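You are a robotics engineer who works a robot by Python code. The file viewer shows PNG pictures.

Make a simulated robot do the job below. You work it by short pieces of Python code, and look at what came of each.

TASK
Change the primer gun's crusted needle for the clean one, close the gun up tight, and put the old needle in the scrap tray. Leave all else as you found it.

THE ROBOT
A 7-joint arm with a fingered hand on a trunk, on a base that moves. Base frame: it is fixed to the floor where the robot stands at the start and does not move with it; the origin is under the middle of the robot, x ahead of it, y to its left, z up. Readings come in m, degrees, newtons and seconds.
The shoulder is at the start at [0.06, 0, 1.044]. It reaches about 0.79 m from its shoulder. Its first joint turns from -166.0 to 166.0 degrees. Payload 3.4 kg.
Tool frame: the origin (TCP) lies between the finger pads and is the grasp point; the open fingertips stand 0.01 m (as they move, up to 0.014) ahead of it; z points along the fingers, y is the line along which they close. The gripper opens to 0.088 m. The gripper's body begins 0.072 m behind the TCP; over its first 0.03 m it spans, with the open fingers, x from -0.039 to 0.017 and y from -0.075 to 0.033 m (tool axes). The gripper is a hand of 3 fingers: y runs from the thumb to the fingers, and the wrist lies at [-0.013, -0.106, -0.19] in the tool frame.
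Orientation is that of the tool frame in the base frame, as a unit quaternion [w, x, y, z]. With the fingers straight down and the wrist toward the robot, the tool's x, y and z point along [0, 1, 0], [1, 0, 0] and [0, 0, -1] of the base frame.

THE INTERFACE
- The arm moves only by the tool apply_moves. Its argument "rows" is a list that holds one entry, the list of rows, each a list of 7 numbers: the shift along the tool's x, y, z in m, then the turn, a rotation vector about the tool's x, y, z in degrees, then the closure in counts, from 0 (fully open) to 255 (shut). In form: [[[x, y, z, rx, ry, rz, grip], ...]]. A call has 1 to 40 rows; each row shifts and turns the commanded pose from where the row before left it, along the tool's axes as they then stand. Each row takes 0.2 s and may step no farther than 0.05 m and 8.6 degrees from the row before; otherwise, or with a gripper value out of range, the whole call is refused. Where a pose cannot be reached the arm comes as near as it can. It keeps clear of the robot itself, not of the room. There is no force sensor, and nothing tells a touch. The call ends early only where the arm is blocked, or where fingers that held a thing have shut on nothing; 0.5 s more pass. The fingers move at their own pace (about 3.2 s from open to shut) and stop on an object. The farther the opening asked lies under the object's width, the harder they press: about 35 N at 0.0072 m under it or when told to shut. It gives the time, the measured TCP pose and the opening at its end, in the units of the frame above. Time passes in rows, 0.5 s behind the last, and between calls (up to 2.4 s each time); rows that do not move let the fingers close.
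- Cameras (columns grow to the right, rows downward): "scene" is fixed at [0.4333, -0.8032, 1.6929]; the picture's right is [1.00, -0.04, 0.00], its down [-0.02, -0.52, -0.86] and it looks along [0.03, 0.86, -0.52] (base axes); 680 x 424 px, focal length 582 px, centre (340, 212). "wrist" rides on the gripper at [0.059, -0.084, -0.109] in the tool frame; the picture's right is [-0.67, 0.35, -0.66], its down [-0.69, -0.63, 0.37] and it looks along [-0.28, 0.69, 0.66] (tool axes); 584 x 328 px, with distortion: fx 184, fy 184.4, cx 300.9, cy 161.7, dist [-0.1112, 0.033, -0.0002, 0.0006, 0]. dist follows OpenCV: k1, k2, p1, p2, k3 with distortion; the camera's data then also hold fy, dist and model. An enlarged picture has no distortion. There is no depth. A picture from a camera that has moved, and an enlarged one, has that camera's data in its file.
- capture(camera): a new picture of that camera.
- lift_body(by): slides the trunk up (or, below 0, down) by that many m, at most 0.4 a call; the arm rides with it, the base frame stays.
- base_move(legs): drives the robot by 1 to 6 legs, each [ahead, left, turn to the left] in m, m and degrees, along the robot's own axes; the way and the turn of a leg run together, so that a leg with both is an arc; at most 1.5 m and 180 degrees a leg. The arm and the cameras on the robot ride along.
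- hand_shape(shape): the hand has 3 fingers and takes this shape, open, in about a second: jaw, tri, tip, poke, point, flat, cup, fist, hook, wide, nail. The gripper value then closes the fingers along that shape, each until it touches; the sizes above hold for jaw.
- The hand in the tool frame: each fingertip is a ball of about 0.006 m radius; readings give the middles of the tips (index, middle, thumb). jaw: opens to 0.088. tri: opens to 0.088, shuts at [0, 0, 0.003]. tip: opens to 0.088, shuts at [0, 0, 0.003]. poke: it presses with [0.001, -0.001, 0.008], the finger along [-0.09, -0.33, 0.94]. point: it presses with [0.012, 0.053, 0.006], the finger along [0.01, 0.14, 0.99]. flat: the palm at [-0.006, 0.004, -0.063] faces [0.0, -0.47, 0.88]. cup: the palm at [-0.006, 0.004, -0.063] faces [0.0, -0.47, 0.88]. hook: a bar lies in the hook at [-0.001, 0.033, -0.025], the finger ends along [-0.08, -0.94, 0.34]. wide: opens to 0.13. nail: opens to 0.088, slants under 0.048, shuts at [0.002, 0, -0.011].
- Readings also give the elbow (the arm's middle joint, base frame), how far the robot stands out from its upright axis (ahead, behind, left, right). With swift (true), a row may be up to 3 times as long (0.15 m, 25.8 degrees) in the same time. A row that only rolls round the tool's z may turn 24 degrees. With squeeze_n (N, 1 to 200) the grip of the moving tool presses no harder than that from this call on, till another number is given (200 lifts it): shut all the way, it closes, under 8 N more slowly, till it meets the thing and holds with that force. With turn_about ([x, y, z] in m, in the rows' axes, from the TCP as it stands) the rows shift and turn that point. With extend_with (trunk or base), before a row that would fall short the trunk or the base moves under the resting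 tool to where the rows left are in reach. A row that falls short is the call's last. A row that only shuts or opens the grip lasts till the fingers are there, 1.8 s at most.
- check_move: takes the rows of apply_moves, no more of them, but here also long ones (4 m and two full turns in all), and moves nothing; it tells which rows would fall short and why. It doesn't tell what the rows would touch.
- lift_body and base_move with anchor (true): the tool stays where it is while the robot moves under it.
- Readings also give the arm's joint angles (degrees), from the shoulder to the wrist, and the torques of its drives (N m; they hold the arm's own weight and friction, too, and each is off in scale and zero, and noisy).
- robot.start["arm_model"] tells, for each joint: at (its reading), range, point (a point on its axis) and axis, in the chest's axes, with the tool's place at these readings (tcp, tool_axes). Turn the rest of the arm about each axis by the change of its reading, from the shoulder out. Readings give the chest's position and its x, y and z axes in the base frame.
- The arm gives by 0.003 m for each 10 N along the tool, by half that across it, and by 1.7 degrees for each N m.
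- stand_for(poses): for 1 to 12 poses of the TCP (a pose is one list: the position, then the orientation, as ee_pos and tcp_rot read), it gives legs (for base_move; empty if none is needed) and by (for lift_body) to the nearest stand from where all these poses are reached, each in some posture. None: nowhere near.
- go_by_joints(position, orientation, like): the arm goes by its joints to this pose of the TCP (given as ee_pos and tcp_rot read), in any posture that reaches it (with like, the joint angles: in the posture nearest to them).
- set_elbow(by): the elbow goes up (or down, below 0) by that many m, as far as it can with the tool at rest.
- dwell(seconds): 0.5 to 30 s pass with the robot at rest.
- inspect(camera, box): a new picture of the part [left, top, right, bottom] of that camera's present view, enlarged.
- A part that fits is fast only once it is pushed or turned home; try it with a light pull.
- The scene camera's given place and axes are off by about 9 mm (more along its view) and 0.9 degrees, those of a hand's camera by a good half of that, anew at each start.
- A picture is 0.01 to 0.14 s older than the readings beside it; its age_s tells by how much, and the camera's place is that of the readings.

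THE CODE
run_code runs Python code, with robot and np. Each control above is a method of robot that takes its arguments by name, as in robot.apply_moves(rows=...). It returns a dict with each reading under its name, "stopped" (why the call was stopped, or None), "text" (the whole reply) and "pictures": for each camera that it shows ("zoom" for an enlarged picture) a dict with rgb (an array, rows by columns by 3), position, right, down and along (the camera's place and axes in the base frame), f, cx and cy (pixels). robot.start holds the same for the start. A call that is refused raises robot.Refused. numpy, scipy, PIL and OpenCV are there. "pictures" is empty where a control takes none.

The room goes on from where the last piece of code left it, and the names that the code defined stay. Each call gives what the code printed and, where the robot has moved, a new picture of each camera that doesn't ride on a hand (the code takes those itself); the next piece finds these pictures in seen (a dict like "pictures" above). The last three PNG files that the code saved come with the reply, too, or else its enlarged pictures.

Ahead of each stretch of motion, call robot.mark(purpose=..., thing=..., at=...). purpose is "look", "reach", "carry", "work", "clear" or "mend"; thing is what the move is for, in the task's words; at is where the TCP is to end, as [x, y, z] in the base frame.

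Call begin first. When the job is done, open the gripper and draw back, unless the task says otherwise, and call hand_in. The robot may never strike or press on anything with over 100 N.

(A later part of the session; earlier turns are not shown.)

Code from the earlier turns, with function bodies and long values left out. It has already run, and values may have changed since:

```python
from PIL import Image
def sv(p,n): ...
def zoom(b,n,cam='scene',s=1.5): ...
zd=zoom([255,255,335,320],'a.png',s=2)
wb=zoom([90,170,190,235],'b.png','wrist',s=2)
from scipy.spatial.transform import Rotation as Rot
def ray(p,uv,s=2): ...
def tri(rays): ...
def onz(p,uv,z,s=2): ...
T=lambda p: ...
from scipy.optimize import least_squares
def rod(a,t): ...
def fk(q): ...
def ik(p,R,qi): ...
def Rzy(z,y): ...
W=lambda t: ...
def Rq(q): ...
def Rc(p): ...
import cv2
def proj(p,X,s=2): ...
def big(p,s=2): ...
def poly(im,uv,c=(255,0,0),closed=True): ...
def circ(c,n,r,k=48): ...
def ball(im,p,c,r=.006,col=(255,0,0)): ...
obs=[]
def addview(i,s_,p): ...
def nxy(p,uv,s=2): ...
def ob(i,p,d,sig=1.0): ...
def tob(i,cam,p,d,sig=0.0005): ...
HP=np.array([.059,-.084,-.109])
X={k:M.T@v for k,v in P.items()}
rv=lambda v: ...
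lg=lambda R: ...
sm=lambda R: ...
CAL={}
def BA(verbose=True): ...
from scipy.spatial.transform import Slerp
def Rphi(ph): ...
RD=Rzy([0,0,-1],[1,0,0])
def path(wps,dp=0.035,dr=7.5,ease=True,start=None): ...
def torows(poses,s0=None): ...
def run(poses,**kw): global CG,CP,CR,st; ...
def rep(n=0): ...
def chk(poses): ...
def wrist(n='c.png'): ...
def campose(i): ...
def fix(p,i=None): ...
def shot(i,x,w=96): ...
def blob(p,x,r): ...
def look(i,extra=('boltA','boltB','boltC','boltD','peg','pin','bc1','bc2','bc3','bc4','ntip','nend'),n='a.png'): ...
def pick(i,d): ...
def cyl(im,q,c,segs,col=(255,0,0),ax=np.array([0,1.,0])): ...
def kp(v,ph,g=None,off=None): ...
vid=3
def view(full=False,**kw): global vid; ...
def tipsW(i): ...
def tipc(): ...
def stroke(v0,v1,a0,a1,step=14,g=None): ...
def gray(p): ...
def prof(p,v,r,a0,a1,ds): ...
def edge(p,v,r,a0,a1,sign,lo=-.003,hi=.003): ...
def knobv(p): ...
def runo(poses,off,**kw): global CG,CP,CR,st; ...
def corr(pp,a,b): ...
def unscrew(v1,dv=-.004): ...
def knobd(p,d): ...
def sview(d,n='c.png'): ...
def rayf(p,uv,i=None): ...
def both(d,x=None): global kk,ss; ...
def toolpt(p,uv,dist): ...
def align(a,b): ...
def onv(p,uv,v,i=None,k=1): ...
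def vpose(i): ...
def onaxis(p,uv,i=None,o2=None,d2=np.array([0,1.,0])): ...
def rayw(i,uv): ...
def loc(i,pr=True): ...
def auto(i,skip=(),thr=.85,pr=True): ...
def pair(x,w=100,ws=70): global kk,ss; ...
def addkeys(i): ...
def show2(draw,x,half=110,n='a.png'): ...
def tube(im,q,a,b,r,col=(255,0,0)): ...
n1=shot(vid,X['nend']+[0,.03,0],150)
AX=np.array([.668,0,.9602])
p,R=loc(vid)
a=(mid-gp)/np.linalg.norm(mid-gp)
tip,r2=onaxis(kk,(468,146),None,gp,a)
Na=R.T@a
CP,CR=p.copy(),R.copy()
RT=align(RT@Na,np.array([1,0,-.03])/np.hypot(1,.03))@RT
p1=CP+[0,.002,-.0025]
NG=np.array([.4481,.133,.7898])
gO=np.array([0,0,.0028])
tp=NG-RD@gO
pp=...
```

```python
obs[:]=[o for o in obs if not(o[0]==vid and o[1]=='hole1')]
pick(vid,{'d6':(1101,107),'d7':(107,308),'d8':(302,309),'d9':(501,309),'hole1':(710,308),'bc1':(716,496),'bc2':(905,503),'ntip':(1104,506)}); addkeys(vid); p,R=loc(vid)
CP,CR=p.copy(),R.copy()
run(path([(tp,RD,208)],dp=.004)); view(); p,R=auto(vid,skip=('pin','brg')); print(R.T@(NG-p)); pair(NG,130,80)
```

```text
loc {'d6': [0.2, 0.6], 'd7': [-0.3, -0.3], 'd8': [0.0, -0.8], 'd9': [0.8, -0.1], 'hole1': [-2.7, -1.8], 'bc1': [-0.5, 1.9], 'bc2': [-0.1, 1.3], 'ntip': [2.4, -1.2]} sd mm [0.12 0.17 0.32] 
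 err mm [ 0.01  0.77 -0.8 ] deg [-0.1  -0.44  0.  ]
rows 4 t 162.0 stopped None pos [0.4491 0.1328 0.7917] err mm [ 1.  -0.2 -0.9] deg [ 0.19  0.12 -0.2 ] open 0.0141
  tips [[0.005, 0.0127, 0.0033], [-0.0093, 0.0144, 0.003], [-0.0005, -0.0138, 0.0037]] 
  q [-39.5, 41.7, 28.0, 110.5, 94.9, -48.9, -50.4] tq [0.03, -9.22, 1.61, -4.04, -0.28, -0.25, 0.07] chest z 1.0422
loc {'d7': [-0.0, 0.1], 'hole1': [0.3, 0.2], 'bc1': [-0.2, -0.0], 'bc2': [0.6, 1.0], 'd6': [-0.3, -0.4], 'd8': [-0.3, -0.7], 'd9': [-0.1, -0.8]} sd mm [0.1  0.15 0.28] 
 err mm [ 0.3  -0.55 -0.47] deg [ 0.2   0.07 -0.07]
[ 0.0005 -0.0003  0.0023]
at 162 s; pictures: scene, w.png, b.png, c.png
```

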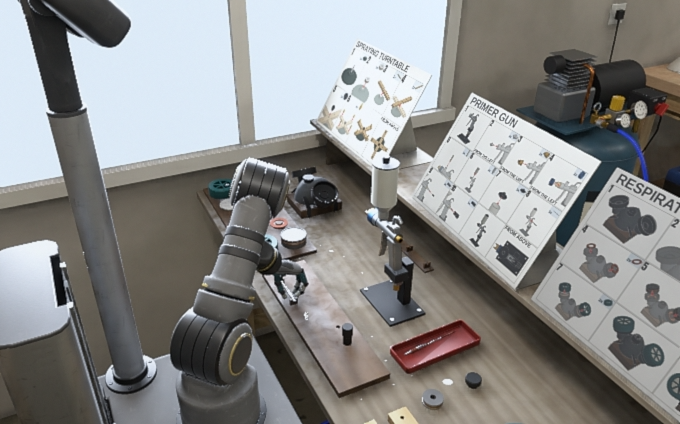

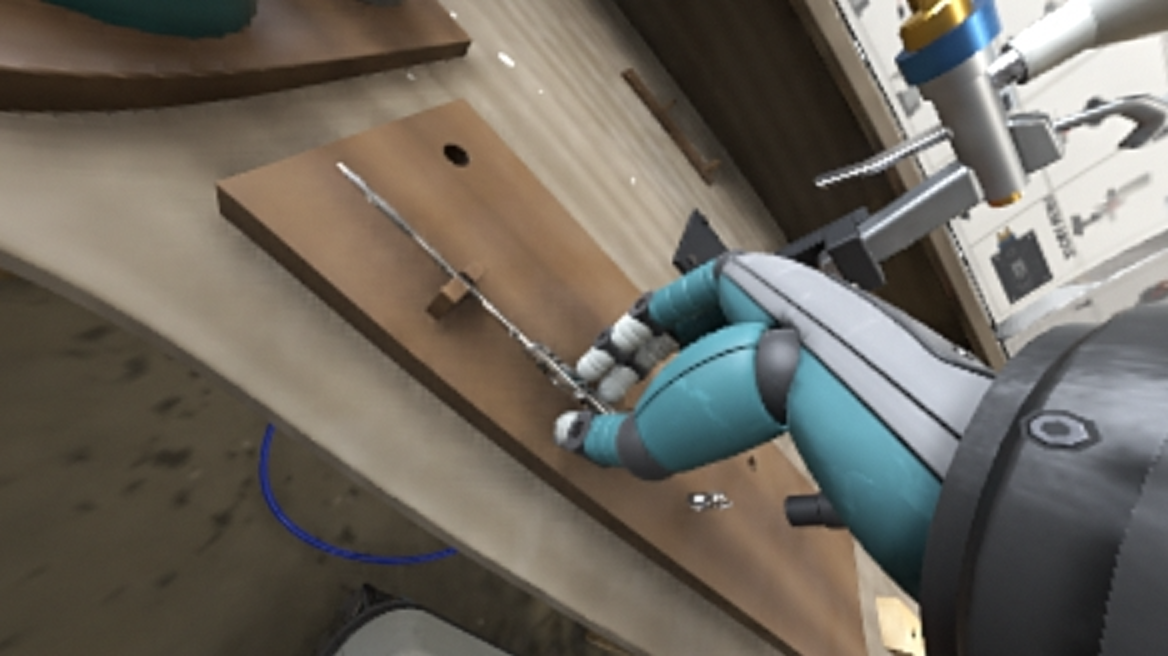

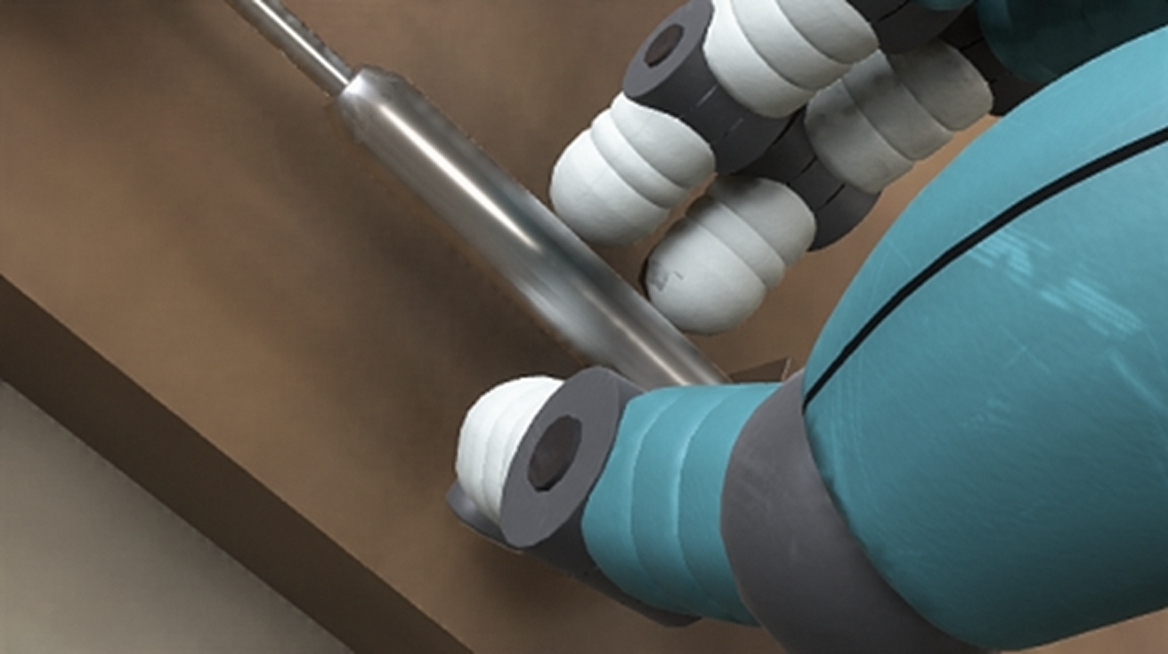

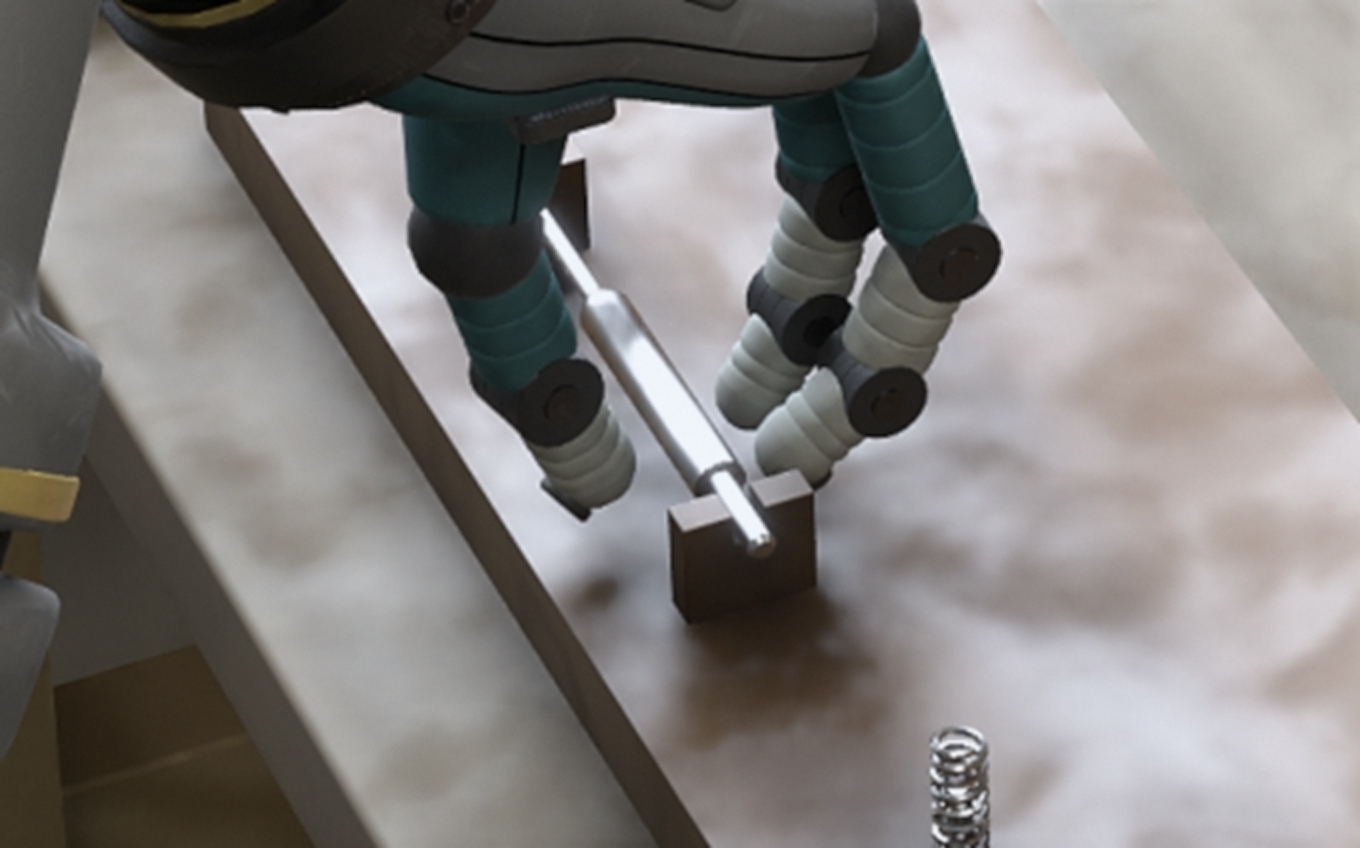

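```python
p1=CP+[-.0002,.0005,.0007]
run([(p1,CR,213),(p1,CR,255),(p1,CR,255),(p1,CR,255)],squeeze_n=12)
robot.mark(purpose='carry',thing="clean needle (to the gun)",at=W(AX+[0,-.135,.003]).tolist())
run(path([(CP+[0,0,.035],None,None)],dp=.007))
view(); p,R=auto(vid,skip=('pin','brg')); pair(NG+[0,.05,.035],230,90)
```

```text
rows 4 t 163.5 stopped None pos [0.4477 0.1343 0.7925] err mm [-0.2  0.8 -0.8] deg [ 0.1   0.06 -0.1 ] open 0.0009
  tips [[0.0054, 0.0086, 0.0031], [-0.0101, 0.0086, 0.0039], [0.0003, -0.0065, 0.0026]] 
  q [-39.5, 41.6, 28.1, 110.4, 95.2, -49.0, -50.7] tq [-0.06, -9.72, 1.68, -3.77, -0.21, -0.25, 0.06] chest z 1.0422
rows 6 t 165.1 stopped None pos [0.4471 0.1333 0.8278] err mm [-0.8 -0.2 -0.5] deg [ 0.16 -0.03 -0.1 ] open 0.0009
  tips [[0.0054, 0.0086, 0.0031], [-0.0101, 0.0086, 0.0039], [0.0003, -0.0065, 0.0026]] 
  q [-37.2, 36.0, 30.9, 111.5, 100.7, -50.0, -56.5] tq [0.32, -9.52, 1.8, -4.1, -0.19, -0.31, 0.03] chest z 1.0422
loc {'d7': [1.2, 0.2], 'hole1': [0.4, 0.1], 'bc1': [-1.4, -0.3], 'bc2': [-0.1, 0.9], 'bc3': [-0.6, -6.5], 'd6': [0.6, 0.4], 'd8': [1.0, 0.4], 'd9': [-0.1, -0.1]} sd mm [0.15 0.17 0.23] 
 err mm [ 0.43 -0.56 -0.57] deg [0.21 0.02 0.02]
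at 165 s; pictures: scene, w.png, b.png, c.png
```

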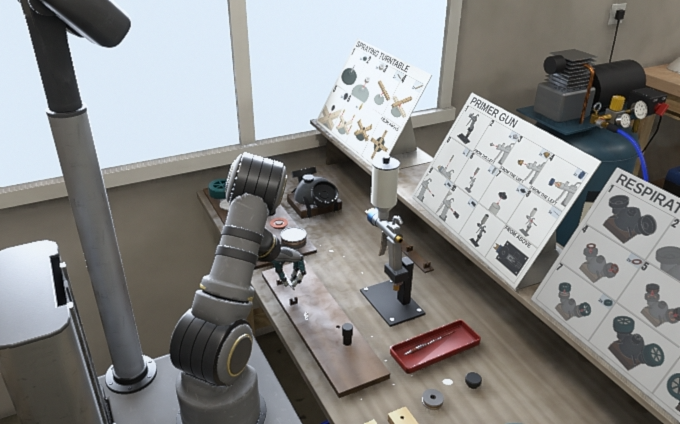

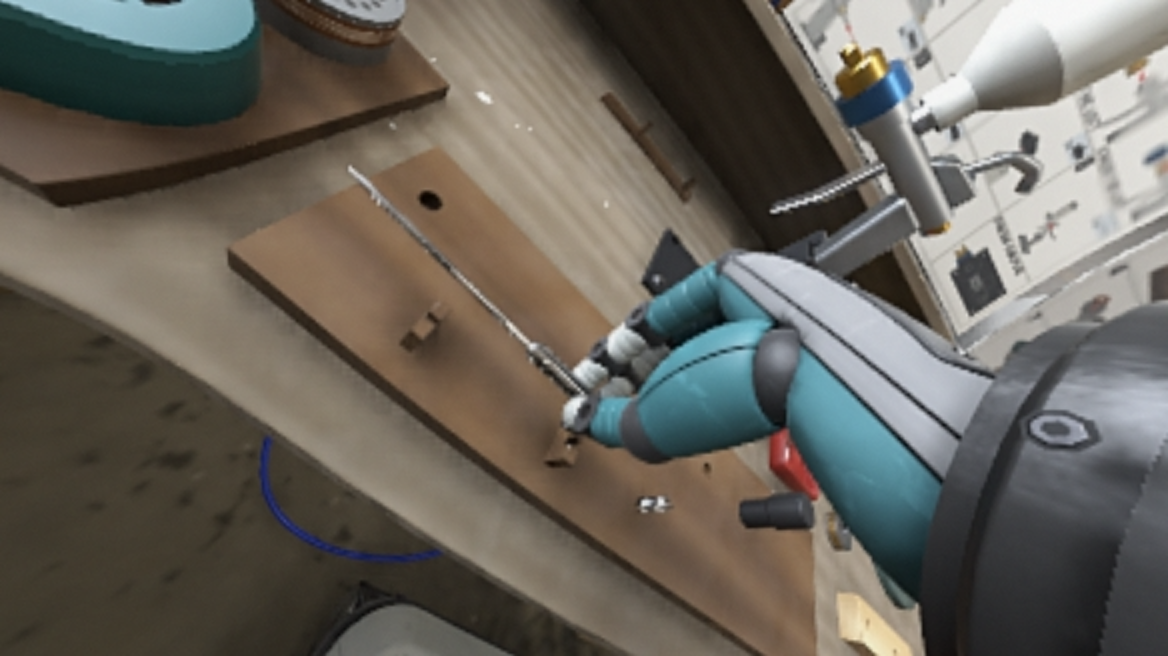

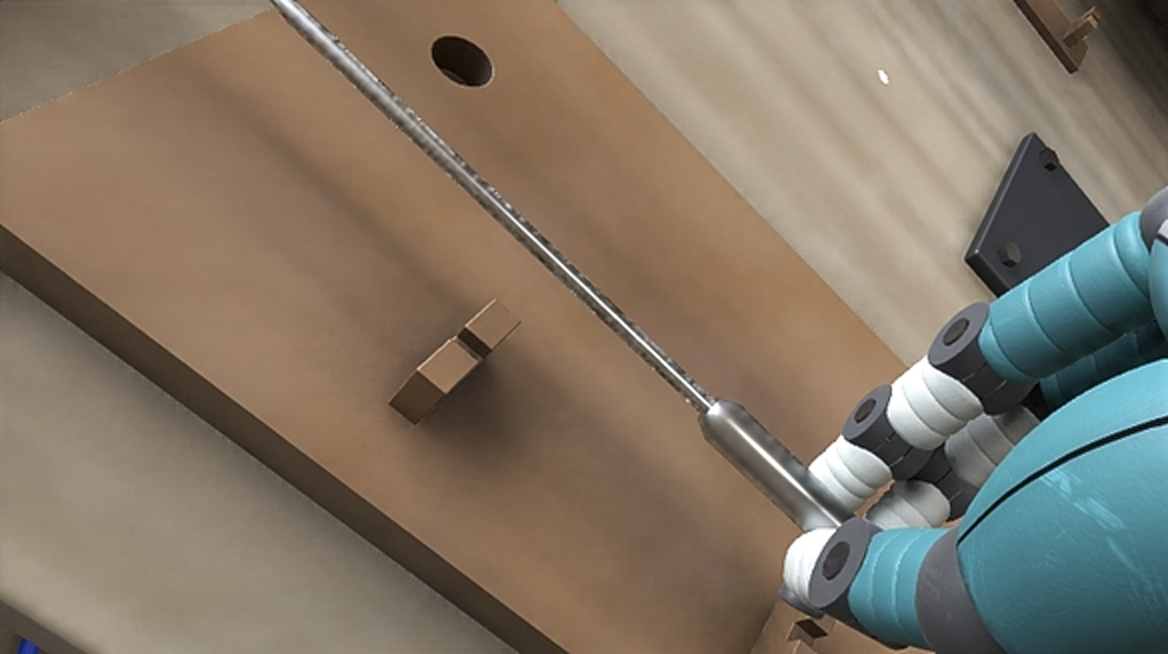

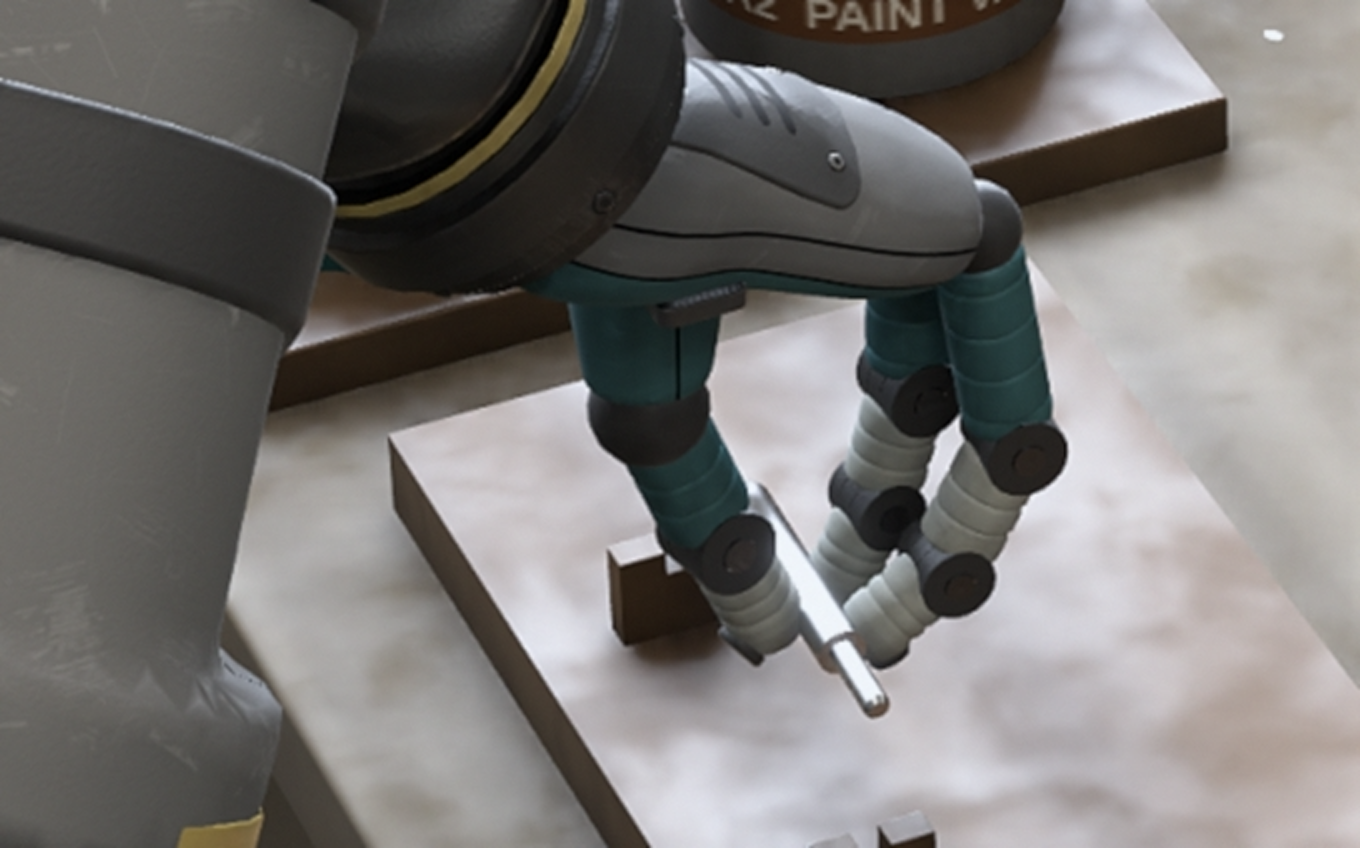

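```python
CP,CR=p.copy(),R.copy()
RI=rv([0,np.radians(9),0])@RD; gO=np.array([0,.001,.003]); tp=AX+[0,-.131,0]-RI@gO
pp=path([([.48,.02,.92],None,None),([.57,-.125,.96],RI,None),(tp+[-.03,-.018,0],RI,None),(tp+[0,-.008,0],RI,None)],dp=.026); pp+=path([(tp,RI,None)],dp=.004,start=pp[-1]); chk(pp+[(tp+[0,.12,0],RI,255)])
run(pp); view(); p,R=auto(vid,skip=('pin','brg'))
tipg=p+R@(gO+[.118,0,0])
kt=shot(vid,AX+[0,-.005,0],130); kc=shot(vid,p+R@(gO+[.031,0,0]),100); ss=shot('S',AX+[0,-.08,0],110)
for q_,n in [(kt,'a'),(kc,'b'),(ss,'c')]: Image.fromarray(big(q_)).save(n+'.png')
```

```text
every row is in reach
fingertips at the last pose, as now bent (base frame): [[0.616, 0.276, 0.959], [0.622, 0.262, 0.959], [0.605, 0.265, 0.962]]
rows 20 t 169.7 stopped None pos [ 0.6668 -0.1313  0.9627] err mm [-0.7 -0.3 -0.6] deg [-0.27  0.1  -0.17] open 0.0015
  tips [[0.0061, 0.0065, 0.0028], [-0.0101, 0.0086, 0.0039], [0.0002, -0.0088, 0.0029]] 
  q [22.8, 26.7, 41.9, 94.6, 143.5, -41.8, -145.1] tq [0.32, -8.14, 1.79, -6.24, -0.17, 0.28, 0.05] chest z 1.0422
loc {'d1': [0.1, 0.9], 'd2': [-0.8, 0.0], 'd3': [0.1, -0.3], 'boltB': [0.4, 0.2], 'd6': [-0.9, 0.2], 'boltA': [1.1, -1.1]} sd mm [0.3  0.28 0.29] 
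 err mm [ 0.57 -0.59  0.34] deg [-0.23  0.08 -0.15]
at 170 s; pictures: scene, a.png, b.png, c.png
```

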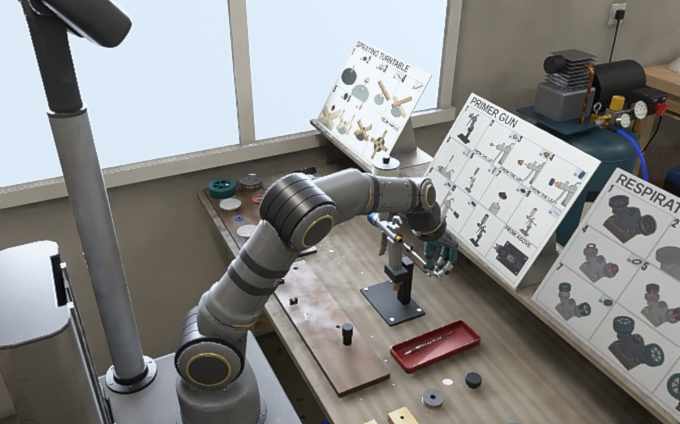

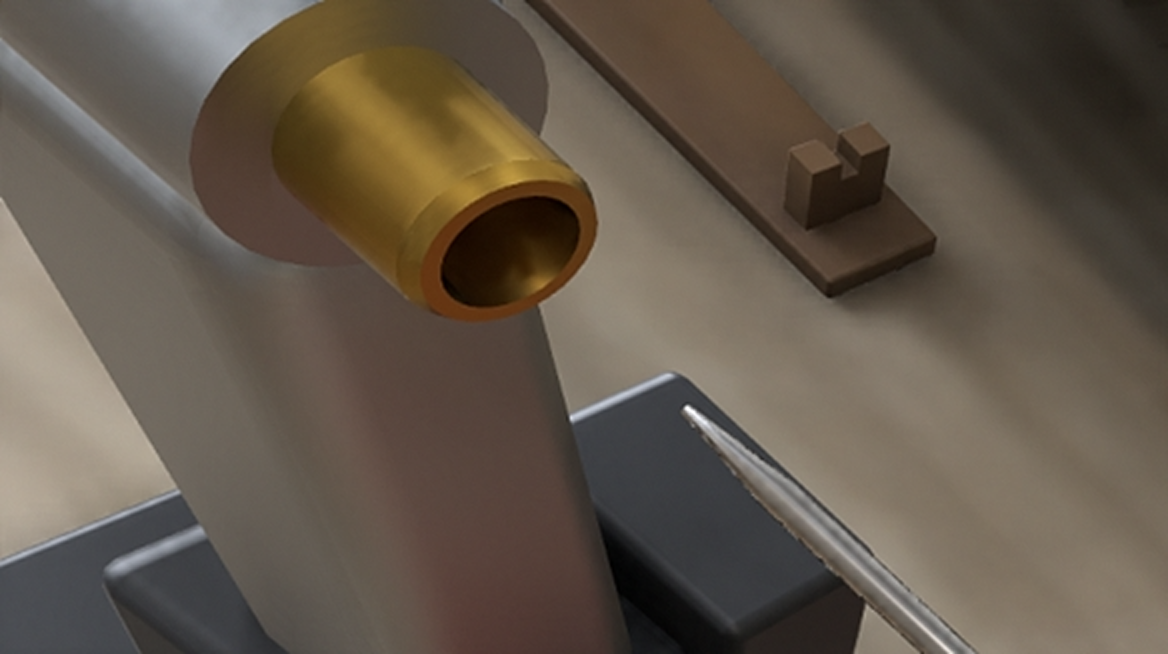

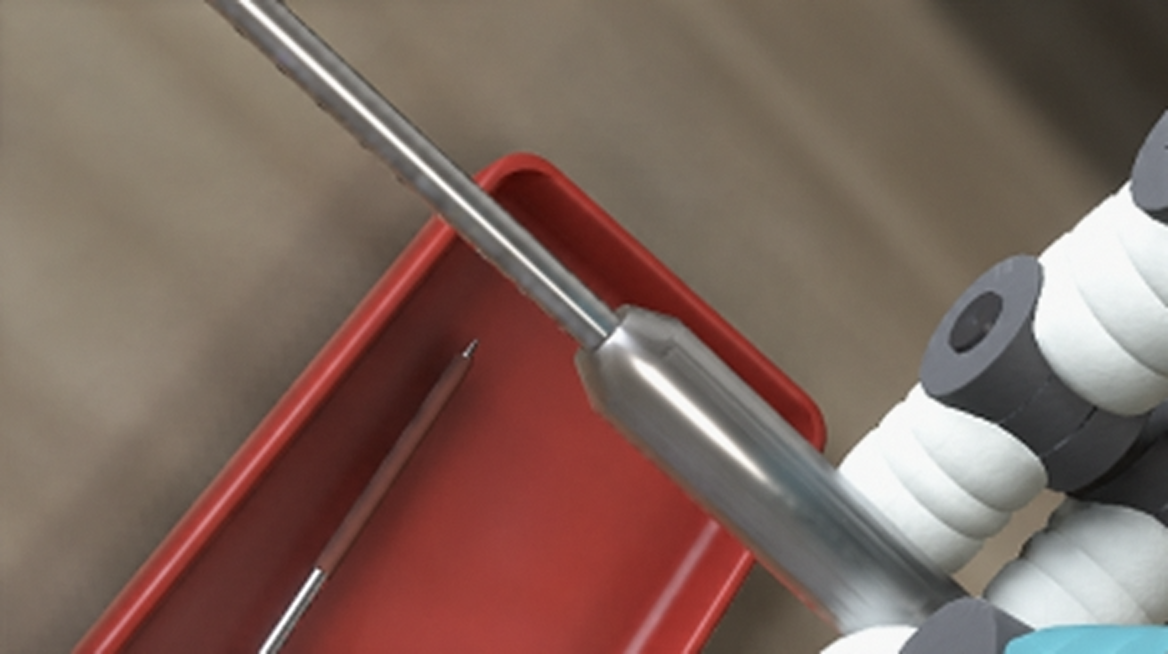

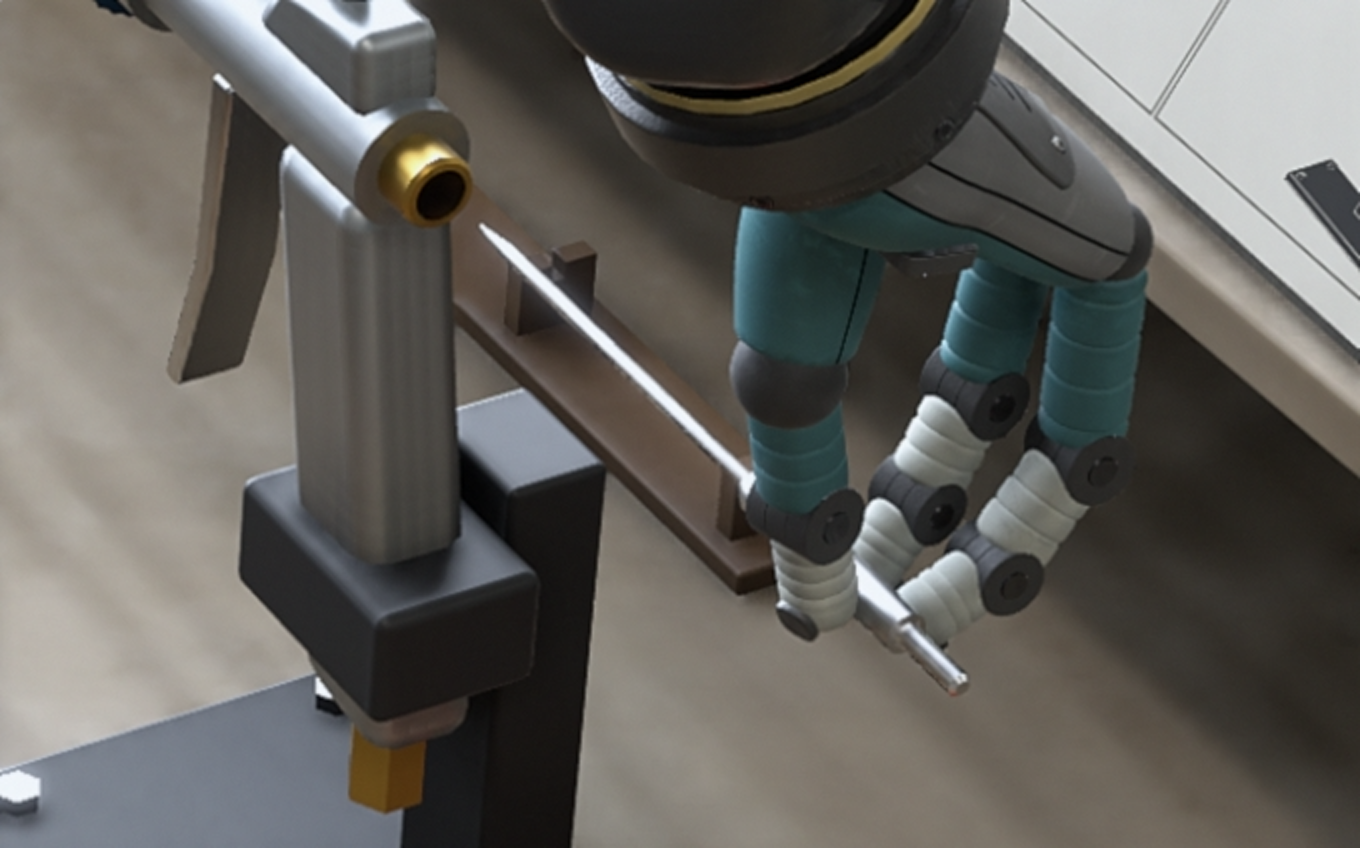

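```python
ob(vid,kt,{'boss':(510,251)},1.5); ob('S',ss,{'boss':(441,195)},2)
obs[:]=[o for o in obs if not(o[1]=='bc3' and o[0]>20)]
BA()
for k in ('knob','tail','boss','hook','lid','pin','peg','nend','ntip','boltA','boltB','boltC','boltD','bc1','bc4'): print(k,X[k],CAL['sd'][k])
p,R=loc(vid)
print(tri([rayf(kt,(686,408)),rayf(ss,(481,226))]),tri([rayf(kt,(510,251)),rayf(ss,(441,195))]))
def fitneedle(items,x0):
    def f(x):
        a=np.array([x[3],1,x[4]]);a/=np.linalg.norm(a); return np.concatenate([np.cross(x[:3]-a*s-o,d)*w for (o,d),s,w in items])*1000
    s=least_squares(f,np.r_[x0,0,0]); a=np.array([s.x[3],1,s.x[4]]); print(s.fun.round(2)); return s.x[:3],a/np.linalg.norm(a)
print('cf',onaxis(n1,(308,45),None,X['nend'],(X['ntip']-X['nend'])/.1472))
tip,a=fitneedle([(rayf(kt,(686,408)),0,1),(rayf(ss,(481,226)),0,1),(rayf(kc,(605,332)),.0865,1),(rayf(ss,(959,683)),.1472,1),(rayf(ss,(907,636)),.132,1)],tipg); print(tip,a,tip-a*.118,R.T@(tip-p),R.T@a,R.T@(tip-a*.118-p))
```

```text
Traceback (most recent call last):
  File "code75", line 3, in <module>
    obs[:]=[o for o in obs if not(o[1]=='bc3' and o[0]>20)]
                                                  ^^^^^^^
TypeError: '>' not supported between instances of 'str' and 'int'
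at 170 s; pictures: none, as the robot has not moved
```

```python
obs[:]=[o for o in obs if not(o[1]=='bc3' and o[0]!='S' and o[0]>20)]
BA()
for k in ('knob','tail','boss','hook','lid','pin','peg','nend','ntip','boltA','boltB','boltC','boltD','bc1','bc4'): print(k,X[k],CAL['sd'][k])
p,R=loc(vid)
print(tri([rayf(kt,(686,408)),rayf(ss,(481,226))]),tri([rayf(kt,(510,251)),rayf(ss,(441,195))]))
def fitneedle(items,x0):
    def f(x):
        a=np.array([x[3],1,x[4]]);a/=np.linalg.norm(a); return np.concatenate([np.cross(x[:3]-a*s-o,d)*w for (o,d),s,w in items])*1000
    s=least_squares(f,np.r_[x0,0,0]); a=np.array([s.x[3],1,s.x[4]]); print(s.fun.round(2)); return s.x[:3],a/np.linalg.norm(a)
print('cf',onaxis(n1,(308,45),None,X['nend'],(X['ntip']-X['nend'])/.1472))
tip,a=fitneedle([(rayf(kt,(686,408)),0,1),(rayf(ss,(481,226)),0,1),(rayf(kc,(605,332)),.0865,1),(rayf(ss,(959,683)),.1472,1),(rayf(ss,(907,636)),.132,1)],tipg); print(tip,a,tip-a*.118,R.T@(tip-p),R.T@a,R.T@(tip-a*.118-p))
```

```text
cost 130.79310996052246 587 scene [-0.0092  0.0011 -0.0066 -0.0008 -0.0099  0.0004] hand [ 0.0005  0.0043  0.0019 -0.0042 -0.0075  0.0046] sd [0.0002 0.0003 0.0002 0.0006 0.0006 0.0007]
tips [ 0.4  0.9  0.  -1.5 -0.9 -1.6  0.3  1.2 -0.4 -2.   0.8  0.6  1.1  0.5
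 -1.3 -0.8]
knob [ 0.6679 -0.0374  0.9604] [0.0003 0.0004 0.0003]
tail [ 0.6681 -0.0266  0.9595] [0.0003 0.0003 0.0003]
boss [0.6684 0.0019 0.9599] [0.0003 0.0004 0.0004]
hook [0.6685 0.0036 1.0041] [0.0005 0.0008 0.0003]
lid [0.6683 0.0822 1.1345] [0.0005 0.0004 0.0006]
pin [0.4533 0.0475 0.7877] [0.0003 0.0002 0.0003]
peg [ 0.5028 -0.063   0.7919] [0.0003 0.0003 0.0003]
nend [0.4482 0.1037 0.7896] [0.0003 0.0003 0.0003]
ntip [0.4484 0.2511 0.7902] [0.0003 0.0003 0.0004]
boltA [0.6353 0.09   0.7719] [0.0002 0.0002 0.0003]
boltB [ 0.635  -0.0361  0.7719] [0.0003 0.0002 0.0003]
boltC [ 0.7111 -0.0362  0.7719] [0.0003 0.0002 0.0003]
boltD [0.7111 0.0899 0.7719] [0.0003 0.0003 0.0003]
bc1 [0.4236 0.2667 0.776 ] [0.0003 0.0003 0.0003]
bc4 [ 0.4232 -0.1828  0.776 ] [0.0004 0.0003 0.0003]
loc {'d1': [0.1, 0.7], 'd2': [-0.3, -0.2], 'd3': [-0.2, -0.1], 'boltB': [0.2, 0.2], 'd6': [-0.6, 0.3], 'boltA': [0.7, -0.8], 'boss': [0.2, -0.2]} sd mm [0.19 0.15 0.19] 
 err mm [ 0.55 -0.43  0.24] deg [-0.26  0.11 -0.14]
(array([ 0.6671, -0.0139,  0.963 ]), [np.float64(8.48984842211561e-05), np.float64(8.489848422153529e-05)]) (array([0.6685, 0.002 , 0.9598]), [np.float64(2.9748958730982492e-05), np.float64(2.9748958730824697e-05)])
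cf (array([0.4485, 0.1666, 0.7899]), np.float64(0.0005991075351650766))
[-0.04 -0.04 -0.04  0.04  0.05  0.1  -0.03 -0.14  0.02  0.3  -0.1   0.16
 -0.35  0.18 -0.11]
[ 0.6672 -0.0138  0.9629] [-0.0079  0.9998  0.0188] [ 0.6681 -0.1317  0.9606] [ 0.1177 -0.0011  0.0004] [ 0.9997 -0.0139 -0.0213] [-0.0003  0.0005  0.0029]
at 170 s; pictures: none, as the robot has not moved
```

```python
CP,CR=p.copy(),R.copy(); AX=np.array([.6683,0,.9599]); GA=np.array([.002,1,0])
Nt=R.T@(tip-p); Na=R.T@a; RI=align(a,GA)@R
def ip(v): return AX+GA*v-RI@Nt
robot.mark(purpose='work',thing="clean needle (slide into the gun)",at=W(ip(.106)).tolist())
run(path([(ip(-.002),RI,None)],dp=.003)); view(); p,R=auto(vid,skip=('pin','brg','bc3'))
kt=shot(vid,AX+[0,-.005,0],130); kc=shot(vid,p+R@(gO+[.031,0,0]),100); ss=shot('S',AX+[0,-.07,0],110)
def axl(q_,n):
    im=big(q_); q=fix(q_)
    for v in np.arange(-.162,.0021,.004): cv2.circle(im,tuple(np.round(np.clip(proj(q,AX+GA*v),-5000,5000)*16).astype(int).tolist()),20,(255,0,0),-1,cv2.LINE_AA,4)
    Image.fromarray(im).save(n+'.png')
for q_,n in [(kt,'a'),(kc,'b'),(ss,'c')]: axl(q_,n)
print(p+R@Nt)
```

```text
rows 4 t 170.9 stopped None pos [ 0.668  -0.1203  0.9629] err mm [-0.  -0.6  0.1] deg [0.48 0.19 0.  ] open 0.0025
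  tips [[0.0061, 0.0065, 0.0028], [-0.009, 0.0081, 0.0034], [0.0002, -0.0088, 0.0029]] 
  q [20.3, 27.2, 41.4, 93.7, 141.9, -43.2, -142.2] tq [-0.57, -9.06, 1.69, -5.47, -0.15, 0.28, 0.11] chest z 1.0422
loc {'d1': [-0.1, 0.7], 'd2': [-0.3, 0.4], 'd3': [0.2, -0.6], 'd6': [-0.4, 0.3], 'boltA': [0.5, -1.0]} sd mm [0.3  0.31 0.28] 
 err mm [-0.26  0.18  0.49] deg [0.57 0.25 0.06]
[ 0.6679 -0.0018  0.9616]
at 171 s; pictures: scene, a.png, b.png, c.png
```

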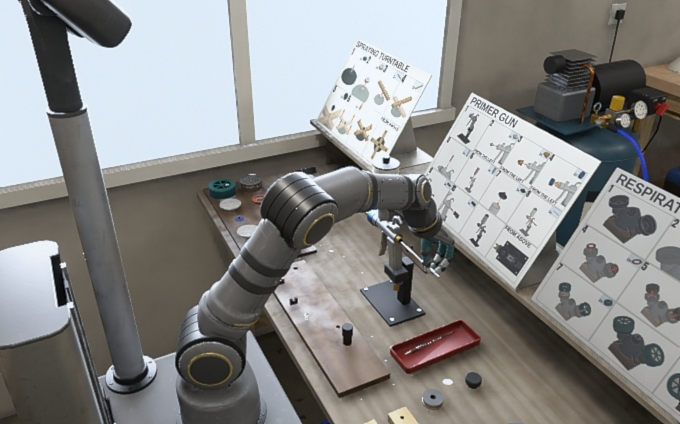

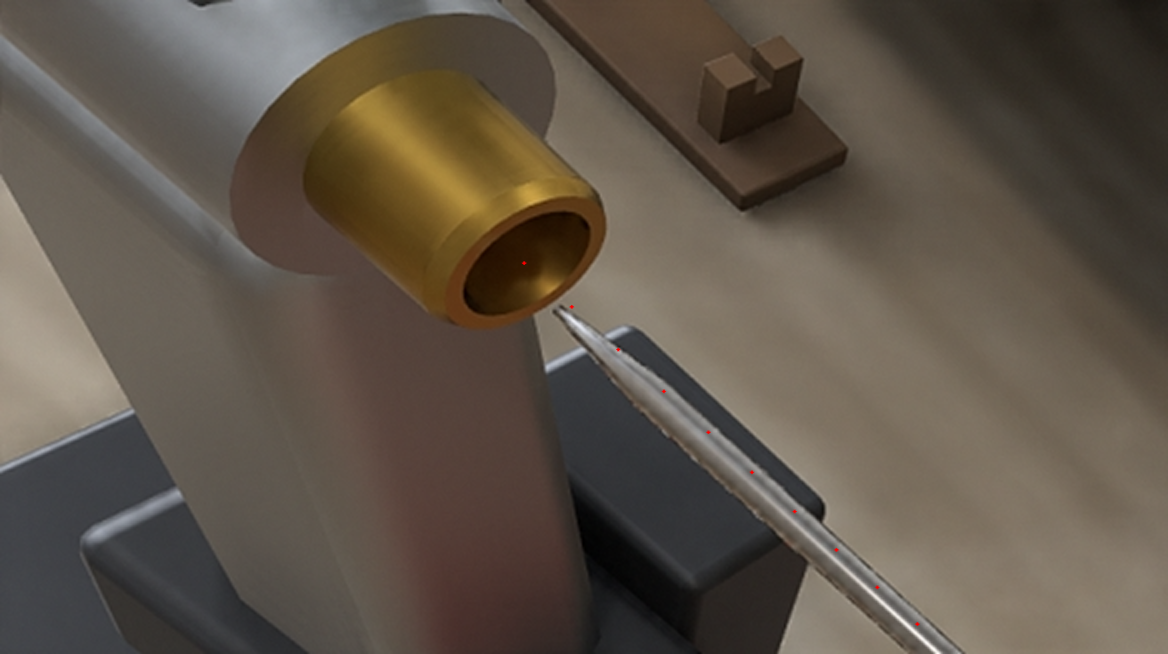

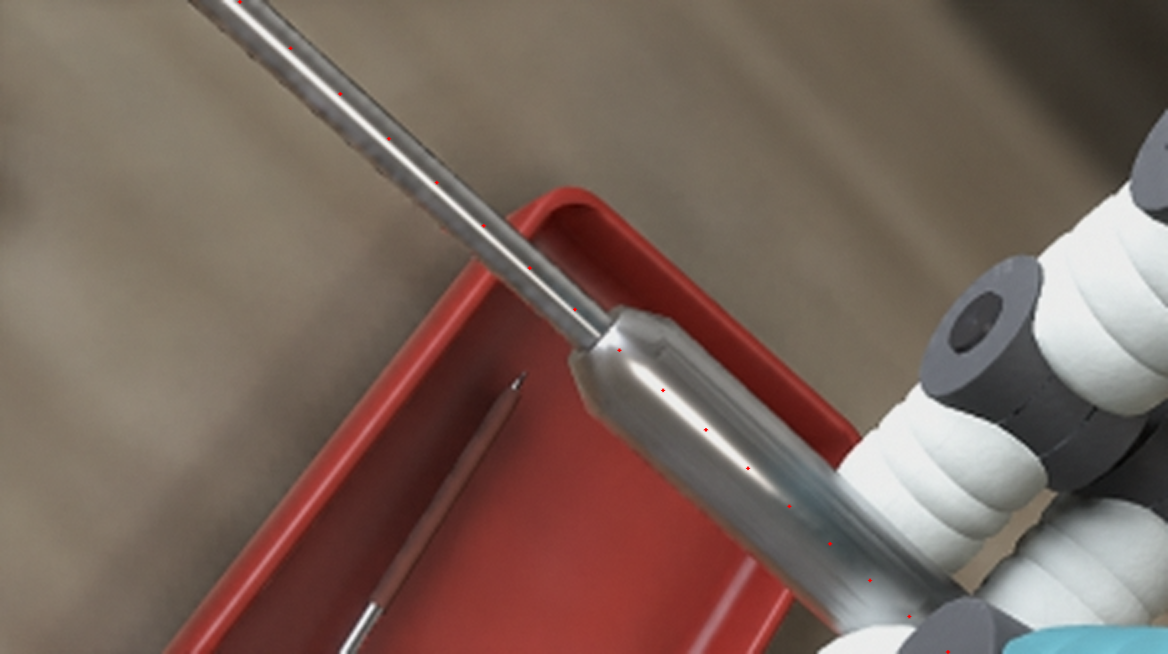

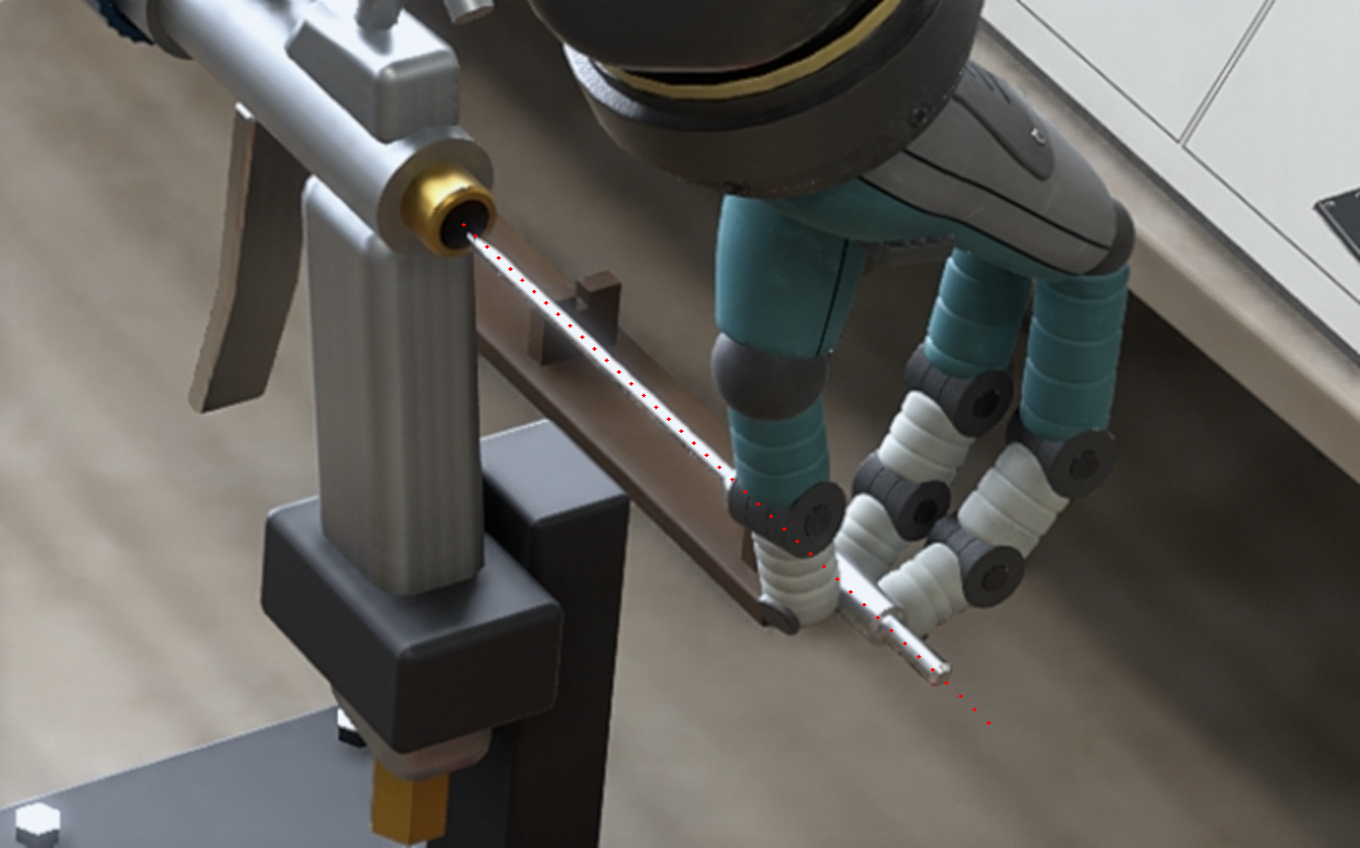

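```python
ob(vid,kt,{'boss':(526,263)},1.5); p,R=loc(vid)
tip,a=fitneedle([(rayf(kt,(556,307)),0,1),(rayf(ss,(468,233)),0,1),(rayf(kc,(600,333)),.0863,1),(rayf(ss,(940,674)),.1472,1)],p+R@Nt); print(tip-AX,a)
Nt=R.T@(tip-p); Na=R.T@a; print(Nt,Na)
Rb=rv(lg(align(a,GA))*.8); g=tip-a*.118; dg=(AX+GA*g[1]-g)*.8; print(np.degrees(lg(Rb)),dg)
if np.linalg.norm((tip-AX)[[0,2]])<.003:
    p1=CP+dg; R1=Rb@CR
    pp=path([(p1+GA*.006,R1,None)],dp=.003); pp+=path([(p1+GA*.06,None,None)],dp=.005,start=pp[-1])
    run(pp); view(); p,R=auto(vid,skip=('pin','brg','bc3')); print(p+R@Nt-AX)
    kc0=kc; kc=shot(vid,p+R@(gO+[.031,0,0]),100); ss=shot('S',AX+[0,-.04,0],90); kt=shot(vid,AX+[0,-.01,0],130)
    for q_,n in [(kt,'a'),(kc,'b'),(ss,'c')]: axl(q_,n)
```

```text
loc {'d1': [-0.1, 0.7], 'd2': [-0.3, 0.4], 'd3': [0.1, -0.6], 'd6': [-0.4, 0.3], 'boltA': [0.5, -0.9], 'boss': [0.0, -0.0]} sd mm [0.2  0.16 0.2 ] 
 err mm [-0.25  0.19  0.5 ] deg [0.57 0.25 0.06]
[-0.12  0.01 -0.06  0.05  0.05  0.1  -0.01 -0.22  0.05 -0.01  0.1   0.09]
[-0.0012 -0.0017  0.0006] [-0.003  1.    -0.004]
[ 0.1177 -0.0018  0.0015] [ 0.9999 -0.0156 -0.0069]
[ 0.1854 -0.0004 -0.2292] [ 0.0005  0.     -0.0009]
rows 14 t 174.1 stopped None pos [ 0.6688 -0.0586  0.9636] err mm [0.2 1.  1.7] deg [ 0.38  0.25 -0.03] open 0.0026
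  tips [[0.0061, 0.0065, 0.0028], [-0.009, 0.0081, 0.0034], [0.0008, -0.0076, 0.0029]] 
  q [9.9, 31.2, 40.2, 87.9, 136.8, -48.1, -132.9] tq [-0.42, -8.93, 1.7, -5.83, -0.23, 0.28, 0.1] chest z 1.0422
loc {'d1': [0.6, -0.5], 'd2': [-0.6, 0.5], 'boltB': [-0.2, -0.1], 'd6': [-0.2, 0.6], 'boltA': [0.1, -0.4], 'j2': [0.2, -0.0]} sd mm [0.2  0.16 0.15] 
 err mm [0.09 0.67 1.76] deg [ 0.29  0.21 -0.12]
[0.0006 0.0587 0.0008]
at 174 s; pictures: scene, a.png, b.png, c.png
```

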